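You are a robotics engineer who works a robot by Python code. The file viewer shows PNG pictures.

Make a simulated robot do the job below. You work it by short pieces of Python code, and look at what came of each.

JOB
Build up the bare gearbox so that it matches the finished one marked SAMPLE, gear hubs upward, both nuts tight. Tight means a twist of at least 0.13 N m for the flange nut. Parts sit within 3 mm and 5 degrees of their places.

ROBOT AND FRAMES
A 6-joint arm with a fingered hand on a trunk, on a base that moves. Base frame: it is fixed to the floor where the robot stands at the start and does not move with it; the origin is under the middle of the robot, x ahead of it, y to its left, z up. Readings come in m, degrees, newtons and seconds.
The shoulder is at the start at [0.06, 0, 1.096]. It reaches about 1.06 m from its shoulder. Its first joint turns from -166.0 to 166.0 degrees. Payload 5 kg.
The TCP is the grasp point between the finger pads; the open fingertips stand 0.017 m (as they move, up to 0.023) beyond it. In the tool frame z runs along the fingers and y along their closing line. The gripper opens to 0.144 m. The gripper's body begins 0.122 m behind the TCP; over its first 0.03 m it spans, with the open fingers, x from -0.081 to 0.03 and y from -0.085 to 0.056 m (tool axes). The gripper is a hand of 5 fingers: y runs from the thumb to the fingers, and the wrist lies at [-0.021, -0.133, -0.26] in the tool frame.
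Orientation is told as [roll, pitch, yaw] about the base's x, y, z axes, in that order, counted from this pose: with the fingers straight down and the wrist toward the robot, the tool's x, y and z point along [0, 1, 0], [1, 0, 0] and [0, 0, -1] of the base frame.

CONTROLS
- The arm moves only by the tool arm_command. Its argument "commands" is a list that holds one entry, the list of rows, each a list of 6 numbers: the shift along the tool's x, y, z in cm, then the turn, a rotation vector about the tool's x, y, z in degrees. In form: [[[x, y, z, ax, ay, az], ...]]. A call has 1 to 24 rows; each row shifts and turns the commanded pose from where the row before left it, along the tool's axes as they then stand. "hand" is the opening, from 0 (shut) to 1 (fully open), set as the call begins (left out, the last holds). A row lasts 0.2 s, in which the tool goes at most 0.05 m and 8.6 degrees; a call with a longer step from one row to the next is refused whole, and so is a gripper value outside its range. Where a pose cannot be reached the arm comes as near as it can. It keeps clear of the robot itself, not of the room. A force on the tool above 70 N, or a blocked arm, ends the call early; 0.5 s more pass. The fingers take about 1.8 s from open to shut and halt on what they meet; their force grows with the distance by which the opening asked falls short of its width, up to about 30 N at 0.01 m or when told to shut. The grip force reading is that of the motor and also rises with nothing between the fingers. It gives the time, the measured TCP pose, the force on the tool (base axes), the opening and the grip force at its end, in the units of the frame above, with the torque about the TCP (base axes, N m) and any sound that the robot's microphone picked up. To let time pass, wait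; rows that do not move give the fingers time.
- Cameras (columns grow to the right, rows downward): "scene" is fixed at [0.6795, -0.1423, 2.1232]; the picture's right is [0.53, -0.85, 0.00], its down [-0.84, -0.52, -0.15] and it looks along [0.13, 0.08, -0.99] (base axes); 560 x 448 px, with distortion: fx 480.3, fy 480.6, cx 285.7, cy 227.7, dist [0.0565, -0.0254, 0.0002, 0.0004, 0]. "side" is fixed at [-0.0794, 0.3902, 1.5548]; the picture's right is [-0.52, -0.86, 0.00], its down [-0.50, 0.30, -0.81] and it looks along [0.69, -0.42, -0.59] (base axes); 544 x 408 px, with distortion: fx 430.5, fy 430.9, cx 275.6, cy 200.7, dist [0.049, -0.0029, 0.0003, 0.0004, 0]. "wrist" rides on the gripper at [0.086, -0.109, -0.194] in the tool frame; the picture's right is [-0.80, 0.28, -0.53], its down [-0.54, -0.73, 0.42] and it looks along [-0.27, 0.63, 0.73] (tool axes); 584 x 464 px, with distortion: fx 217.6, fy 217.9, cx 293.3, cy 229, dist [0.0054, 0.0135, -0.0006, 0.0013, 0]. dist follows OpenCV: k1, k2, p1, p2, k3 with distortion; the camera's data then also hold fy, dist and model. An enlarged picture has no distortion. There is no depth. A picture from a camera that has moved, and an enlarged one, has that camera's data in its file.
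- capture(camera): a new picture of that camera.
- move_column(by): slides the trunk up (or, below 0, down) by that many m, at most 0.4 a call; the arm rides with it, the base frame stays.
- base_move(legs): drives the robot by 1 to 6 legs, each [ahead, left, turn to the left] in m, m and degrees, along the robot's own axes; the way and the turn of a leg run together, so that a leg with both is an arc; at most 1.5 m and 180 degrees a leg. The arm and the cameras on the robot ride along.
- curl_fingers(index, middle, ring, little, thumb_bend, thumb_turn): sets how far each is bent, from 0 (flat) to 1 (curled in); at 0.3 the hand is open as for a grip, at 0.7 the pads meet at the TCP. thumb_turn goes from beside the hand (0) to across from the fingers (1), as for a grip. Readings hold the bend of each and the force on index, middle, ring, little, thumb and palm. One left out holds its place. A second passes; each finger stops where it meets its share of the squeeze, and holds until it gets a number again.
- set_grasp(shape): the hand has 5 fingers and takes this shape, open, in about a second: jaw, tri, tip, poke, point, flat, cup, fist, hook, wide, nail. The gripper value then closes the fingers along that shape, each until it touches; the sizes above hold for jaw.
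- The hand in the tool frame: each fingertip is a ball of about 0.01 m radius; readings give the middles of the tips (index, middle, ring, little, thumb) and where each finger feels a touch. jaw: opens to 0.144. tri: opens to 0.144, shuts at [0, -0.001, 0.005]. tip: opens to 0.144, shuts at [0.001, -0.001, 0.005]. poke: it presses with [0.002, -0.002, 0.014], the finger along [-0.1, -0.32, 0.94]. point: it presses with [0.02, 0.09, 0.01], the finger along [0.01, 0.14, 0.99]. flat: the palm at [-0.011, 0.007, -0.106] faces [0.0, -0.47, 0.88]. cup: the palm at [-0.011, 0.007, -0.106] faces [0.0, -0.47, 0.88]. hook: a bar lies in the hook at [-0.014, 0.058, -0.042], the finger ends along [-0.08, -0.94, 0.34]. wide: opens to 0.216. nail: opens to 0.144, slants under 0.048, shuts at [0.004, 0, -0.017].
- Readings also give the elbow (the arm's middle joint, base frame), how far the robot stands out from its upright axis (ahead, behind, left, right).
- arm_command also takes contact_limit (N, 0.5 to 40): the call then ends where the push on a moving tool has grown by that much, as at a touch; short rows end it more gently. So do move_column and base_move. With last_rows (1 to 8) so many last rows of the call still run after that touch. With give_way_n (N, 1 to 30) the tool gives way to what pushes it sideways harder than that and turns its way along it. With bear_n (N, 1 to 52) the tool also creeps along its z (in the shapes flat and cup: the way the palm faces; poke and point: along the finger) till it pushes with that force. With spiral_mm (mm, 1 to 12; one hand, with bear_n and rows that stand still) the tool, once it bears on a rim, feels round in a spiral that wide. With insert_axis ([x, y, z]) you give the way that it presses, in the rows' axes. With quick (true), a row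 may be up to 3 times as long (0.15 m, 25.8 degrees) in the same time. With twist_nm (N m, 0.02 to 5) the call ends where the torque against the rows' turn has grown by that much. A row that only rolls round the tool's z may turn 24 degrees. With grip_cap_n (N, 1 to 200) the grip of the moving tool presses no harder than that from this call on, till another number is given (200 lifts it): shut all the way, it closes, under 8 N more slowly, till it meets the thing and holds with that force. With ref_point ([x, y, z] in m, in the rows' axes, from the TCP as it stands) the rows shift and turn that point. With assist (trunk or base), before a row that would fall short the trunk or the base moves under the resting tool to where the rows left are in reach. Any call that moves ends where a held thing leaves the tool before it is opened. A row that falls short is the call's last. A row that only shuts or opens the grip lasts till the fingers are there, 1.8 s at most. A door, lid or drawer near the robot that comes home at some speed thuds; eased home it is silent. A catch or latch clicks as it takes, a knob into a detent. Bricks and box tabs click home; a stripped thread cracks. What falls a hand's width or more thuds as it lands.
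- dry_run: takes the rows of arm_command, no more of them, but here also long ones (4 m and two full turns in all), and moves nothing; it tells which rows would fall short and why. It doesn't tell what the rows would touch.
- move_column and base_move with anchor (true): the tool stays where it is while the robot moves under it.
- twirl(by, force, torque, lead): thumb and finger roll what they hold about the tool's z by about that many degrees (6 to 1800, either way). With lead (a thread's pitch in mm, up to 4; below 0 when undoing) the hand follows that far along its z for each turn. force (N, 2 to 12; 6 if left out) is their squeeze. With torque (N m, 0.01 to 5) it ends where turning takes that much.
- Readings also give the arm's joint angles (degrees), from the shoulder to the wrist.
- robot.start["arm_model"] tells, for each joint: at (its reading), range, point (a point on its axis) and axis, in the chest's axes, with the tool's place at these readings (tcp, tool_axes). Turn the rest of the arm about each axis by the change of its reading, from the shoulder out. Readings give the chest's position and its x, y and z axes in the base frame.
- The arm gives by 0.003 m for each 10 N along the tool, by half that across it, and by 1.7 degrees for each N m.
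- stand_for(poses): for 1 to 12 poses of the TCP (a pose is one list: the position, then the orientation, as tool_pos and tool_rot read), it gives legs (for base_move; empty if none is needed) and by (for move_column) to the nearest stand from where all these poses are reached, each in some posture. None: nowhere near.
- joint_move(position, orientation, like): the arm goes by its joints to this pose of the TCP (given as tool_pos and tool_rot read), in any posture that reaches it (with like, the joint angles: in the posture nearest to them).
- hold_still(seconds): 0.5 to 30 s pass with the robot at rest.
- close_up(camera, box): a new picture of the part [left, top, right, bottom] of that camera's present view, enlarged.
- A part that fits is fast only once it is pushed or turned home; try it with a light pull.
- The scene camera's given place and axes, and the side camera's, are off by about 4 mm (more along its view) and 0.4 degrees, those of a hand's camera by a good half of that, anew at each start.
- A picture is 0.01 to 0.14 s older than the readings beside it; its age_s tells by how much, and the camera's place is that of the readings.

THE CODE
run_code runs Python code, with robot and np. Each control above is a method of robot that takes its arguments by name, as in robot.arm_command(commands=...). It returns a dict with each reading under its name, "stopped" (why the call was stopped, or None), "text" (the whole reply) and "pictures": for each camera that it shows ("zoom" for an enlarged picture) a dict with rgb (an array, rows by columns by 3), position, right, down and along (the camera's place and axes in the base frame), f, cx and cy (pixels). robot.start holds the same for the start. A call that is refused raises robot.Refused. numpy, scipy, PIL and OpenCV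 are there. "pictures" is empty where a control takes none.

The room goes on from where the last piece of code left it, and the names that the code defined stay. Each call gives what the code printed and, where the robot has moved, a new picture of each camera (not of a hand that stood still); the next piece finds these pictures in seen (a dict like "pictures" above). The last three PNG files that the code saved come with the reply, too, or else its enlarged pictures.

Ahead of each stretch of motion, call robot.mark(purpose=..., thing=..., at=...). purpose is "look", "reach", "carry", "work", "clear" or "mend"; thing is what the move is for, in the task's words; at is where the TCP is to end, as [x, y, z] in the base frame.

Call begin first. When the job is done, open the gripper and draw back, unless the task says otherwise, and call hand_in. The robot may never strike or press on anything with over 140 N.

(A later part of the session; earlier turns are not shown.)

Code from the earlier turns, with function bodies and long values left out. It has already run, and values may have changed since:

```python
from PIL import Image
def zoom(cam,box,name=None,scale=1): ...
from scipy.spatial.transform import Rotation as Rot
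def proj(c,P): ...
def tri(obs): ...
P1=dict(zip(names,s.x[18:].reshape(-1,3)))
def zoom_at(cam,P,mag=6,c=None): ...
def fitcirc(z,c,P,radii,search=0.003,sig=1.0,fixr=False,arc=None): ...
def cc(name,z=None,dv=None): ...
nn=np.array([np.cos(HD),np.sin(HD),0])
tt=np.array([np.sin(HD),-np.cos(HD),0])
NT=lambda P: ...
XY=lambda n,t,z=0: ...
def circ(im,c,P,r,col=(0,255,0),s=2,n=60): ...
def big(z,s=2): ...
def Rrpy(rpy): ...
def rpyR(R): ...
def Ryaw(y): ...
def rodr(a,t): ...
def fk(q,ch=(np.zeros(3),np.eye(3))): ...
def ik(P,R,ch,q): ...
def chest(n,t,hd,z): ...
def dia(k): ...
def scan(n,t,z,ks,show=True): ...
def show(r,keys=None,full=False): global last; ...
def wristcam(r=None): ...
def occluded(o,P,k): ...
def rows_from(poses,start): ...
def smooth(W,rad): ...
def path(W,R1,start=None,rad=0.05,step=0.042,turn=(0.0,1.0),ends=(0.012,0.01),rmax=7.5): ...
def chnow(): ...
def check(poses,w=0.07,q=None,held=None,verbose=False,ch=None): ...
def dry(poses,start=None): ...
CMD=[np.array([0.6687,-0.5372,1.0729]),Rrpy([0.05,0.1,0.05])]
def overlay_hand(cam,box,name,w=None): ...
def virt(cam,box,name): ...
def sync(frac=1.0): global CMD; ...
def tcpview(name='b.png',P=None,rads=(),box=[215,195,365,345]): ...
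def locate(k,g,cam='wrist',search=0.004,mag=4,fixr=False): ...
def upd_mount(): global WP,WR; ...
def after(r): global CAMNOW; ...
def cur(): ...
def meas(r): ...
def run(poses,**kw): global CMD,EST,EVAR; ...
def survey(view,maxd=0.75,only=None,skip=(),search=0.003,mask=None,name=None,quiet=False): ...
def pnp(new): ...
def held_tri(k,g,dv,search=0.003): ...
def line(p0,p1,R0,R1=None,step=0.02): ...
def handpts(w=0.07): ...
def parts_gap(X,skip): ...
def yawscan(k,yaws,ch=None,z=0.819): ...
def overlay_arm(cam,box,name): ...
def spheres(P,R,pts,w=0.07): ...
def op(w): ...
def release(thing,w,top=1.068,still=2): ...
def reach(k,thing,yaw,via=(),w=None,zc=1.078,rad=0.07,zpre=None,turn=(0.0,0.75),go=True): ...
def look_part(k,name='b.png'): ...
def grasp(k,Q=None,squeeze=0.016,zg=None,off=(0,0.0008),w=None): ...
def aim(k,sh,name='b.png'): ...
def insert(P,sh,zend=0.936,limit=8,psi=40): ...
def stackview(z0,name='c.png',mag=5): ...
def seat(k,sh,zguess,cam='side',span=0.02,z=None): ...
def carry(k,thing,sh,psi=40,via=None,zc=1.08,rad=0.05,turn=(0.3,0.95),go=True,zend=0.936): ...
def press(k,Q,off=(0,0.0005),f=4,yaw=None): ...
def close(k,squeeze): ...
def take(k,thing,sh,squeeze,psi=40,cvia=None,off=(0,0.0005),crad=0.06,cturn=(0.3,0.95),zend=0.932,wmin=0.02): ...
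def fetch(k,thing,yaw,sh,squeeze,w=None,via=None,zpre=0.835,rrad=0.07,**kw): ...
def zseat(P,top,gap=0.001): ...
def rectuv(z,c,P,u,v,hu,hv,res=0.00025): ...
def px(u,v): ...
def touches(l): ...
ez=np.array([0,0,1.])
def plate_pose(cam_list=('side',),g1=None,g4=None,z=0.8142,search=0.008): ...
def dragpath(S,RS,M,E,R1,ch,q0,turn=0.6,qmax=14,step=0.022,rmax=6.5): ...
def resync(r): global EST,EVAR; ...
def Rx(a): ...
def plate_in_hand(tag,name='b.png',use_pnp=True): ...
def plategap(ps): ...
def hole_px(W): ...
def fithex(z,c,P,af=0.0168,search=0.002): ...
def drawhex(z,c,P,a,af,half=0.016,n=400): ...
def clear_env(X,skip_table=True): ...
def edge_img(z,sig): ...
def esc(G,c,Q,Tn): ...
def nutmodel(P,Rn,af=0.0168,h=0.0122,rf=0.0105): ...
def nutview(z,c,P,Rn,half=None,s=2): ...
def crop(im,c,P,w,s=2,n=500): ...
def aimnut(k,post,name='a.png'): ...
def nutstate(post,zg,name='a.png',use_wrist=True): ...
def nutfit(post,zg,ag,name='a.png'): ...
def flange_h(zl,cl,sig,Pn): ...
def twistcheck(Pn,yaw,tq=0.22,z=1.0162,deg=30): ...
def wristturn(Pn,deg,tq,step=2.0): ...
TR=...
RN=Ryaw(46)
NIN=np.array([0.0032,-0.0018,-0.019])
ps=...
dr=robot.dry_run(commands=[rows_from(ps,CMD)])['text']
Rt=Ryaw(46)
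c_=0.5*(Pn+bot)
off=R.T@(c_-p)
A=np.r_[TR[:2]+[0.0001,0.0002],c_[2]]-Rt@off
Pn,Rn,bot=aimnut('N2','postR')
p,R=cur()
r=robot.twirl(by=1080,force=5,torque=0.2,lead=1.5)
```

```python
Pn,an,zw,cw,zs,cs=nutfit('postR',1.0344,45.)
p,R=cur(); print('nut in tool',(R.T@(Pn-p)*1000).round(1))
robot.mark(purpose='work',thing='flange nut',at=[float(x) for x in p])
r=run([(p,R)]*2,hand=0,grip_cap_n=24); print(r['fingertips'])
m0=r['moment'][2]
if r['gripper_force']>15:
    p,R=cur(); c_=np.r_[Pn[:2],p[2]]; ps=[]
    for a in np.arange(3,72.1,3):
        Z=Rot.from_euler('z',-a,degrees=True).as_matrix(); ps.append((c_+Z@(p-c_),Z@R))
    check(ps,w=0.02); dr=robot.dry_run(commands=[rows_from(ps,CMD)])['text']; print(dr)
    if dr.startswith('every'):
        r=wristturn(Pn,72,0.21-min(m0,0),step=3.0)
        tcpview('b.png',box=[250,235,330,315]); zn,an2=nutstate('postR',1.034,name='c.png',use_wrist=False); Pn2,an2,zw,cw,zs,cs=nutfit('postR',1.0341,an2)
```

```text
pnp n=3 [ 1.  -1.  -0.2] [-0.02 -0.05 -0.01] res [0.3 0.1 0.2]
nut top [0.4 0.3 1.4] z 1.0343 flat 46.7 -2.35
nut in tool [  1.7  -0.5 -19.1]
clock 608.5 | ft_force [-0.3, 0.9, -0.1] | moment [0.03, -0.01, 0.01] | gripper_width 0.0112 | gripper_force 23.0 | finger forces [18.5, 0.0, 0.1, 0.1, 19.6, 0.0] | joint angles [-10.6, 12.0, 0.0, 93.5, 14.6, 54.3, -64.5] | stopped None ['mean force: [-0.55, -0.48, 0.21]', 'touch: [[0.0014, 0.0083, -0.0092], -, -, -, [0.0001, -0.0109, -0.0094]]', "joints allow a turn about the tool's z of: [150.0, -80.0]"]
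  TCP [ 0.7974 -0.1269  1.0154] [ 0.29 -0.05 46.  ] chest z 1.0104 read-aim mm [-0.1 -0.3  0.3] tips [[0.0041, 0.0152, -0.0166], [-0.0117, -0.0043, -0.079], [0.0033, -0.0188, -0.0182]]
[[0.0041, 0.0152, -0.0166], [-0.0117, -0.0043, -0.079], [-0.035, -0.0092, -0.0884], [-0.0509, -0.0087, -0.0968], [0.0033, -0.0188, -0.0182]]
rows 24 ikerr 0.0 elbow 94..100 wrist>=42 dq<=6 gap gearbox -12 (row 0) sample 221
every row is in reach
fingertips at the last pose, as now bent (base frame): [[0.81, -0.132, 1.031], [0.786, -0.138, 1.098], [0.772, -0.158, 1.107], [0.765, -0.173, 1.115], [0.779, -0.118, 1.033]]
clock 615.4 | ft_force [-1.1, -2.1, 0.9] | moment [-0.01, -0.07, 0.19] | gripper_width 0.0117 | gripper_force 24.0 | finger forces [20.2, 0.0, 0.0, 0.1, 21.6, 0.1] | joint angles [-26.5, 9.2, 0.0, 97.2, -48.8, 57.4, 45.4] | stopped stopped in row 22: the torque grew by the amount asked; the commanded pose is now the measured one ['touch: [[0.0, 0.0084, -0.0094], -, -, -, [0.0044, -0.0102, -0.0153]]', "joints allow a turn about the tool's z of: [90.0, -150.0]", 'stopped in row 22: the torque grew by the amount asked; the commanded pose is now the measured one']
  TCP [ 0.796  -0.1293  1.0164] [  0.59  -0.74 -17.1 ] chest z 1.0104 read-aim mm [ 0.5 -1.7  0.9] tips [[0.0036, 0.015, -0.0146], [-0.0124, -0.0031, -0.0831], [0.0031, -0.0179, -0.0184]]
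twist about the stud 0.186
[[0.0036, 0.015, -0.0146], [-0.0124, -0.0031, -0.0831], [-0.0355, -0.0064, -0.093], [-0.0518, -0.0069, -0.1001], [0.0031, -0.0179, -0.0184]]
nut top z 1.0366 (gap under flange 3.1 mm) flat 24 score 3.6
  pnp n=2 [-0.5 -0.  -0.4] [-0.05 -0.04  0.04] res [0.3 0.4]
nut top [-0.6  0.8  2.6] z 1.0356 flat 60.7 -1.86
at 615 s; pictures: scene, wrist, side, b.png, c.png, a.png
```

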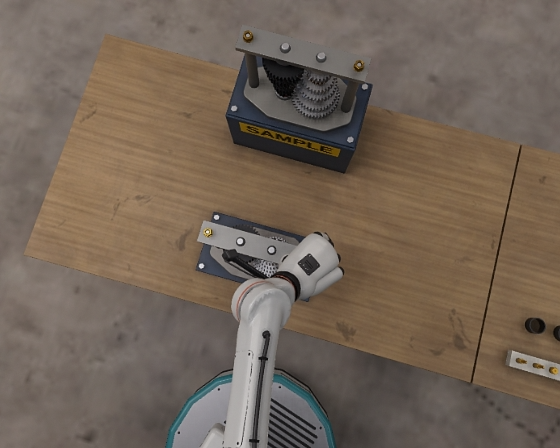

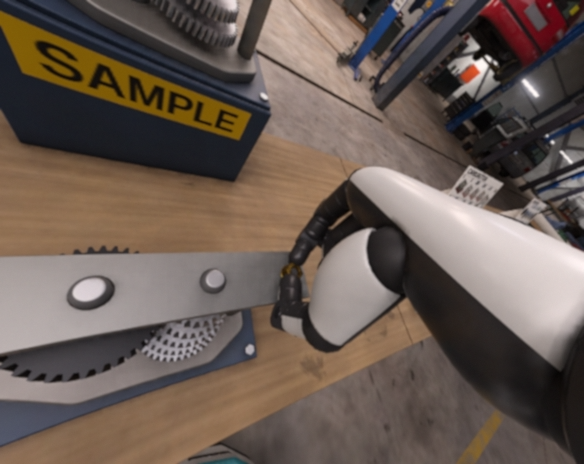

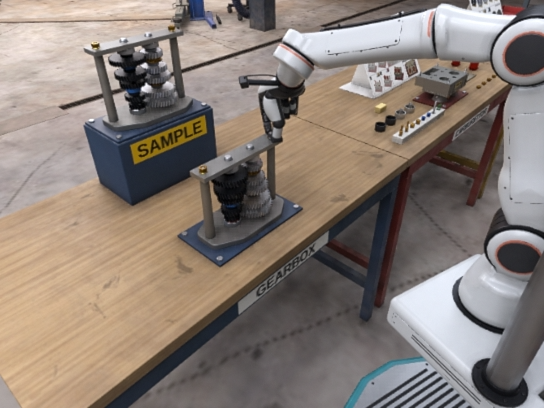

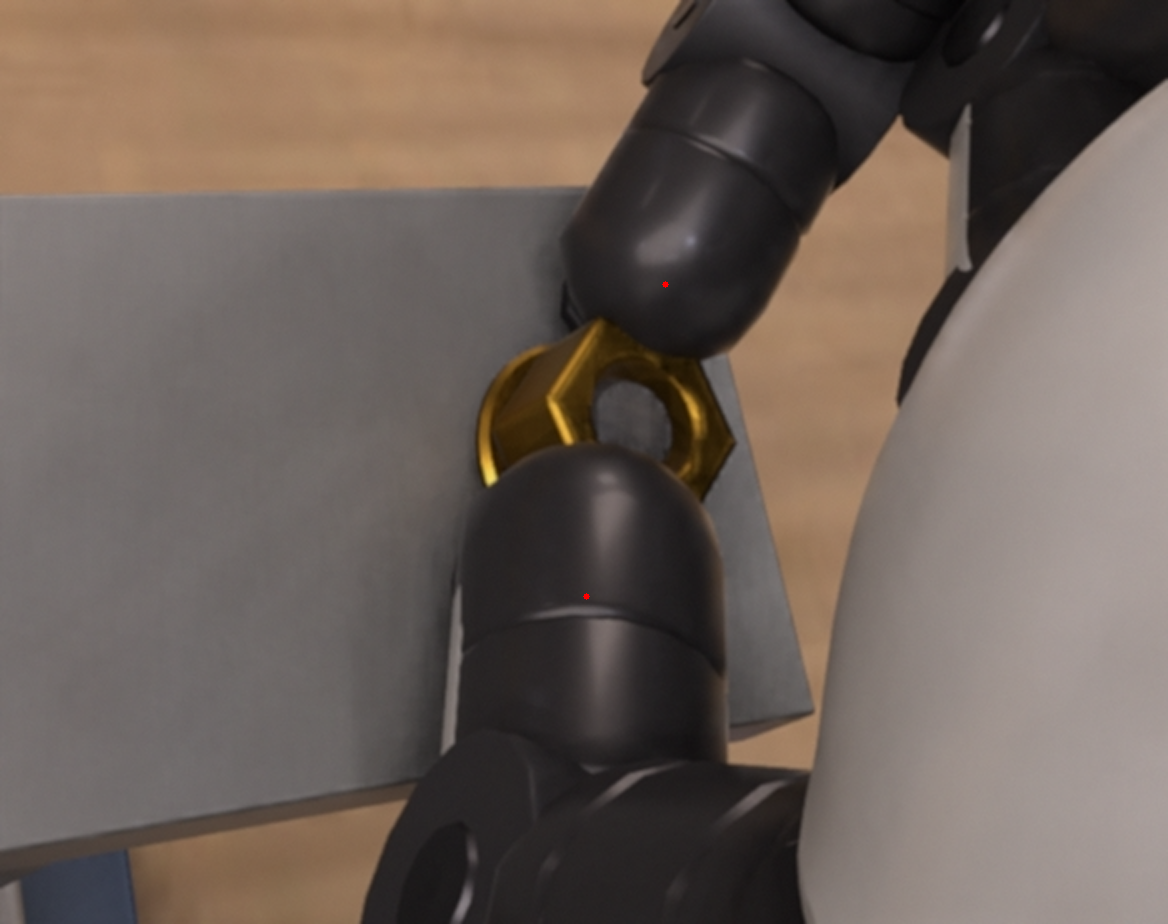

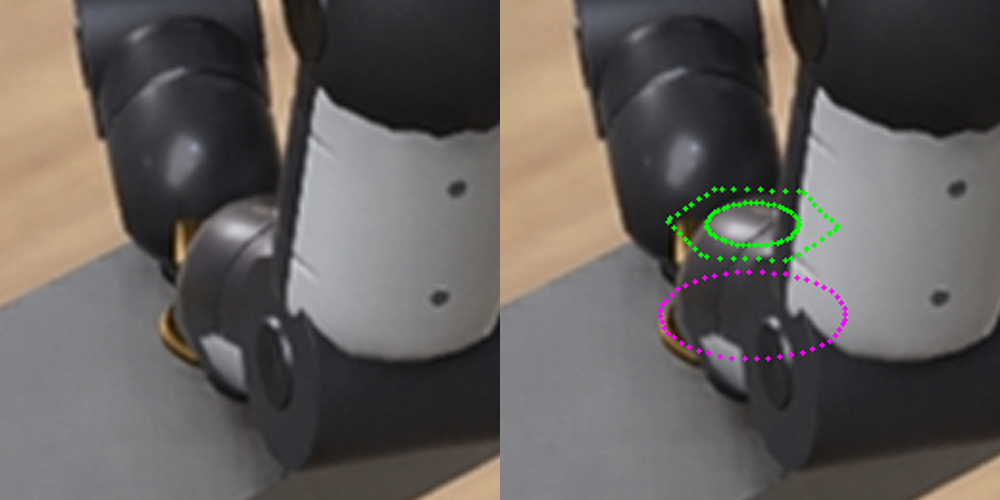

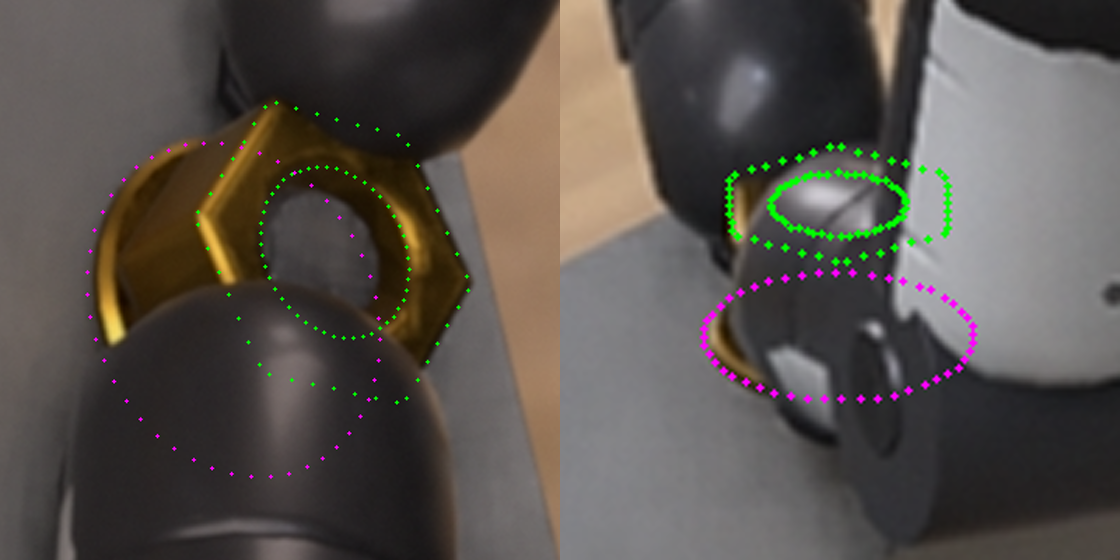

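```python
p,R=cur()
robot.mark(purpose='clear',thing='flange nut',at=[float(x) for x in XY(0.53,0.45,1.14)])
r=run([(p,R)]*2+[(p+dz*ez,R) for dz in(0.004,0.014,0.030)],hand=op(0.034),grip_cap_n=200)
if not r['stopped'] and r['gripper_force']<2:
    p,R=cur(); ps=path([p+[0,0,0.06]-0.02*nn,XY(0.53,0.45,1.14)],Ryaw(-5),rad=0.05,ends=(0.025,0.01))
    check(ps,w=0.144); dr=robot.dry_run(commands=[rows_from(ps,CMD)])['text']; print(dr)
    if dr.startswith('every'): r=run(ps,hand=1.0)
zoom('side',[165,115,315,270],'a.png',2); zoom('side',[70,15,200,150],'b.png',2); zoom('scene',[185,195,345,315],'c.png',2)
```

```text
clock 617.9 | ft_force [0.6, -0.3, -0.3] | moment [0.0, -0.03, 0.0] | gripper_width 0.0348 | gripper_force 0.0 | finger forces [0.0, 0.1, 0.1, 0.1, 0.1, 0.1] | joint angles [-26.5, 8.5, 0.0, 94.0, -48.3, 61.5, 41.5] | stopped None ["joints allow a turn about the tool's z of: [80.0, -140.0]"]
  TCP [ 0.7964 -0.129   1.0461] [  0.63  -0.7  -17.11] chest z 1.0104 read-aim mm [ 0.8  0.6 -0.5] tips [[0.003, 0.028, -0.0156], [-0.0126, -0.0055, -0.0668], [0.0032, -0.0284, -0.0168]]
rows 8 ikerr 0.0 elbow 93..113 wrist>=64 dq<=7 gap gearbox 52 (row 0) sample 221
every row is in reach
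fingertips at the last pose, as now bent (base frame): [[0.664, -0.281, 1.156], [0.63, -0.293, 1.207], [0.623, -0.316, 1.219], [0.619, -0.332, 1.228], [0.608, -0.276, 1.157]]
clock 620.6 | ft_force [-0.5, -0.2, 0.5] | moment [0.01, 0.0, 0.01] | gripper_width 0.1438 | gripper_force 0.1 | finger forces [0.0, 0.0, 0.0, 0.1, 0.0, 0.1] | joint angles [-9.0, -25.0, 0.0, 113.2, -28.3, 65.9, -0.7] | stopped None ["joints allow a turn about the tool's z of: [110.0, -120.0]"]
  TCP [ 0.6363 -0.2805  1.1389] [-0.1   0.09 -5.09] chest z 1.0106 read-aim mm [ 0.1 -0.2 -1.3] tips [[-0.0005, 0.0816, 0.004], [-0.0126, -0.0055, -0.0668], [0.0005, -0.0832, 0.0027]]
at 621 s; pictures: scene, wrist, side, a.png, b.png, c.png
```

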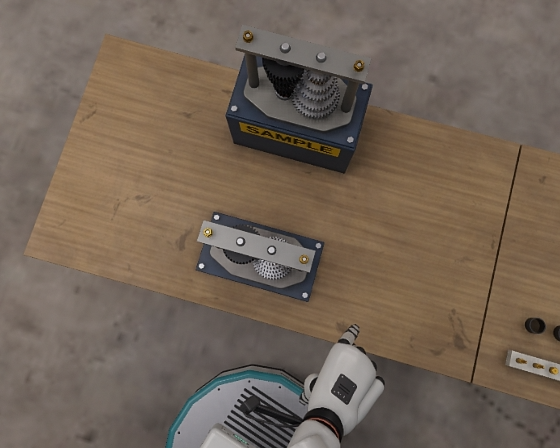

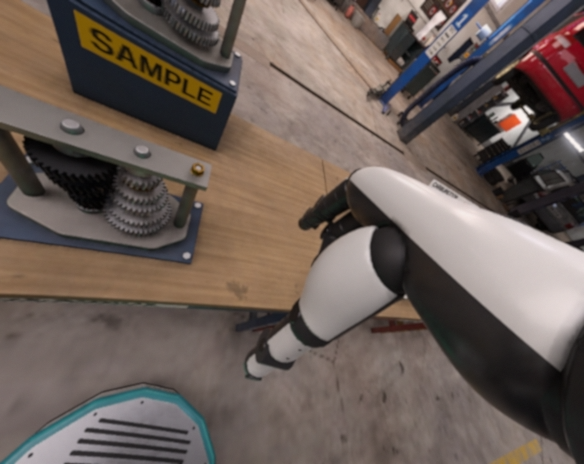

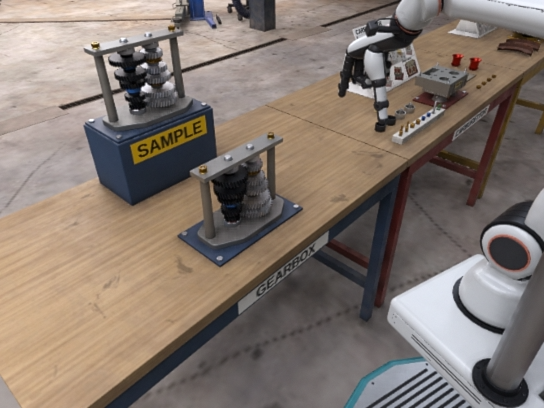

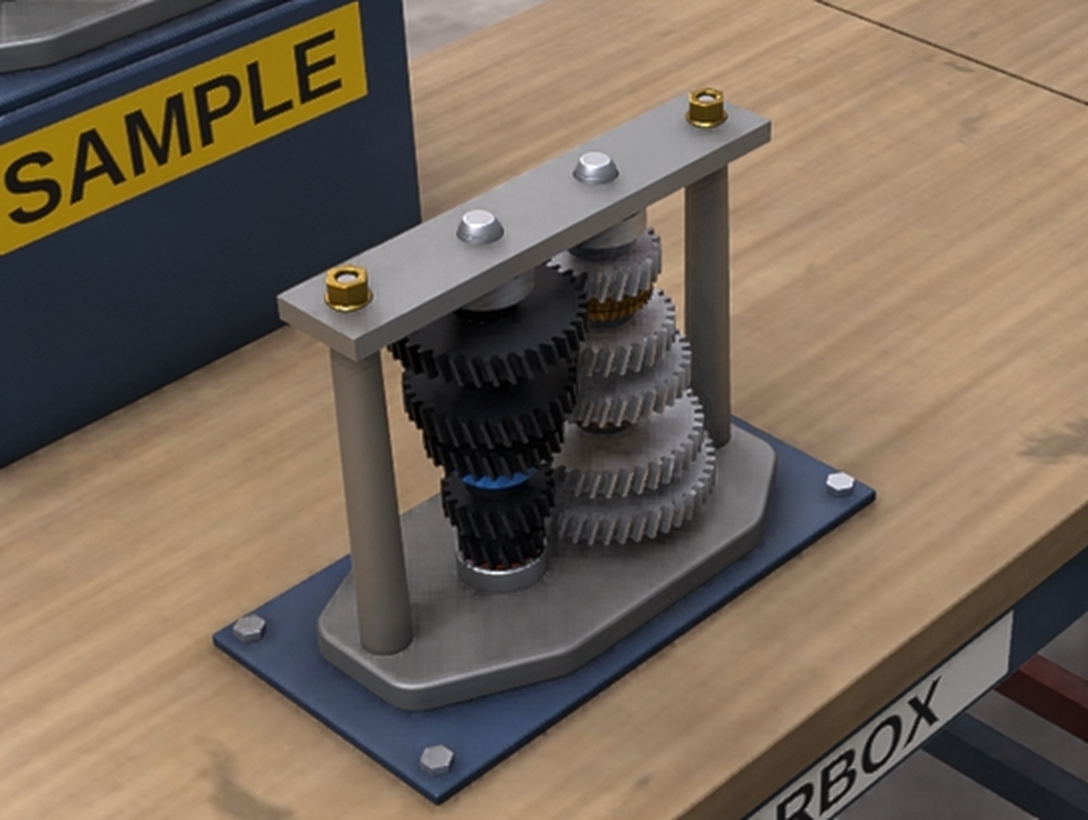

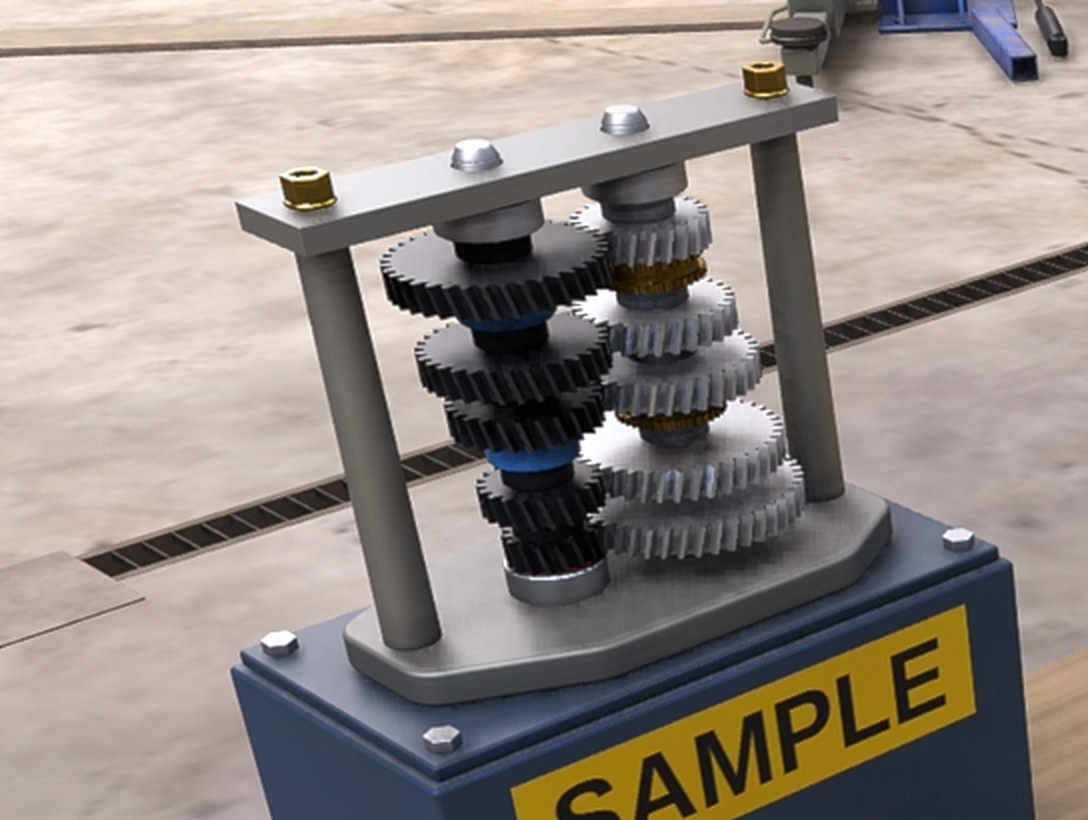

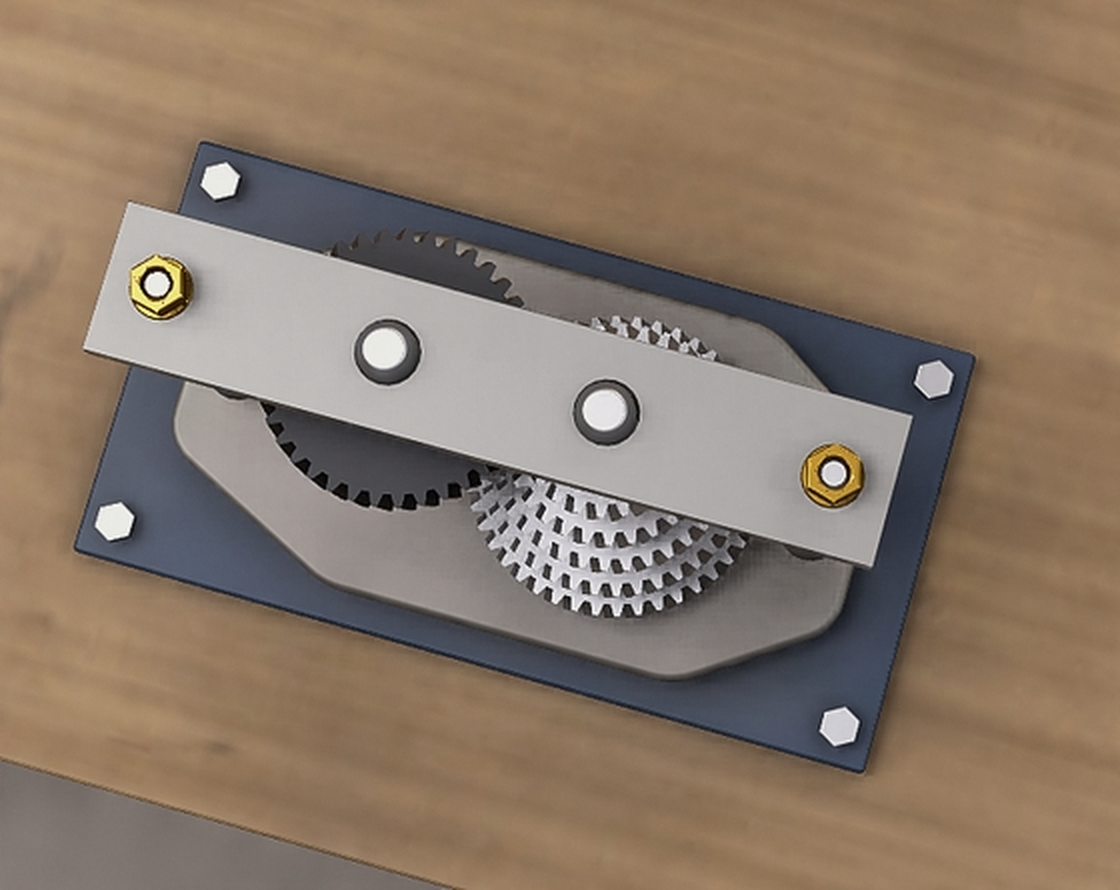

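```python
for post in('postL','postR'):
    g=np.r_[P1[post][:2],1.0341]; zs=zoom_at('side',g); cs=cc('side',zs); zt=zoom_at('scene',g); ct=cc('scene',zt)
    Qs,_,_=fitcirc(zs,cs,g,[0.0052],search=0.002); Qt,_,_=fitcirc(zt,ct,g,[0.0052],search=0.002)
    Q,e=tri([(cs,proj(cs,Qs)[0]),(ct,proj(ct,Qt)[0])]); print(post,'nut top',Q.round(4),'vs stud',((Q-P1[post])*1000).round(1),np.round(e,4),'flat',fithex(zt,ct,Q)[1])
    nutstate(post,1.034,name='b.png',use_wrist=False)
z1=zoom('side',[175,120,305,255]); z2=zoom('side',[75,20,195,140])
a=rectuv(z1,cc('side',z1),XY(0.727,0.232,0.93),tt,ez,0.15,0.125,res=0.0005); b=rectuv(z2,cc('side',z2),XY(1.107,0.232,1.13),tt,ez,0.15,0.125,res=0.0005)
Image.fromarray(np.hstack([a,b])).save('a.png')
```

```text
postL nut top [0.731  0.094  1.0341] vs stud [0.9 0.2 1.2] [0.0004 0.0004] flat 4.0
nut top z 1.0344 (gap under flange 0.9 mm) flat 0 score 5.6
postR nut top [ 0.7963 -0.1262  1.0341] vs stud [0.8 0.1 1.1] [0.0003 0.0003] flat 0.0
nut top z 1.0342 (gap under flange 0.7 mm) flat 57 score 5.3
at 621 s; pictures: b.png, a.png
```

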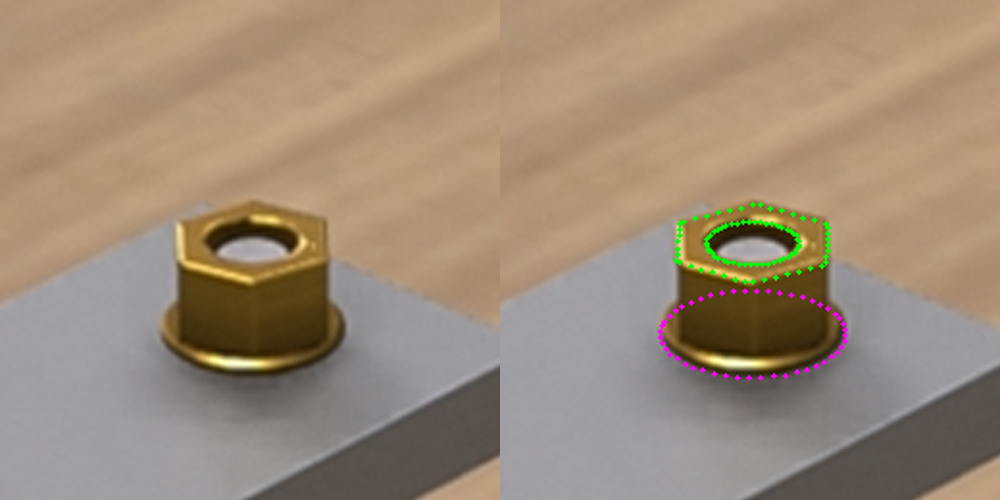

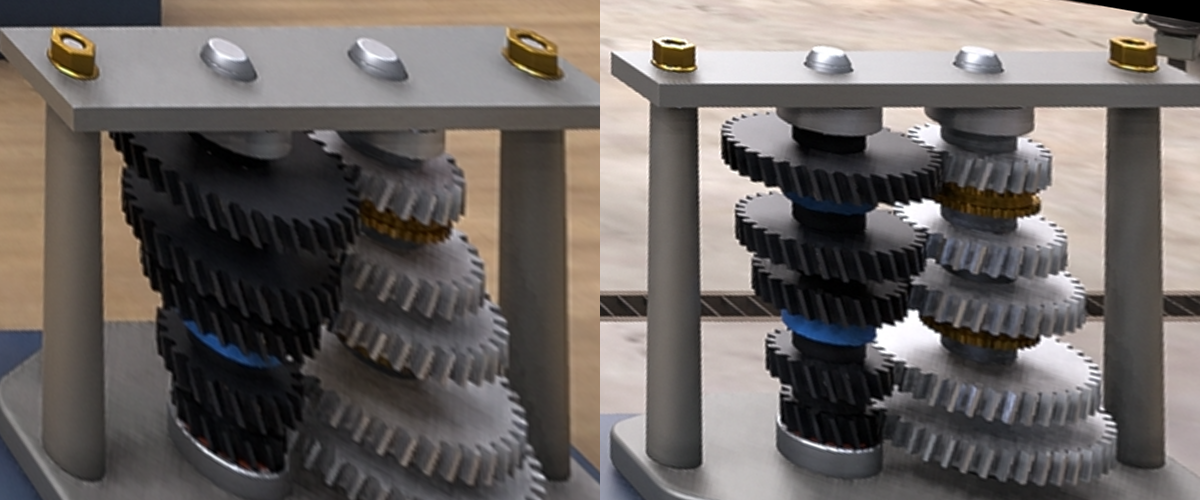

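Request:
hand_in()

```text
Handed in.
```

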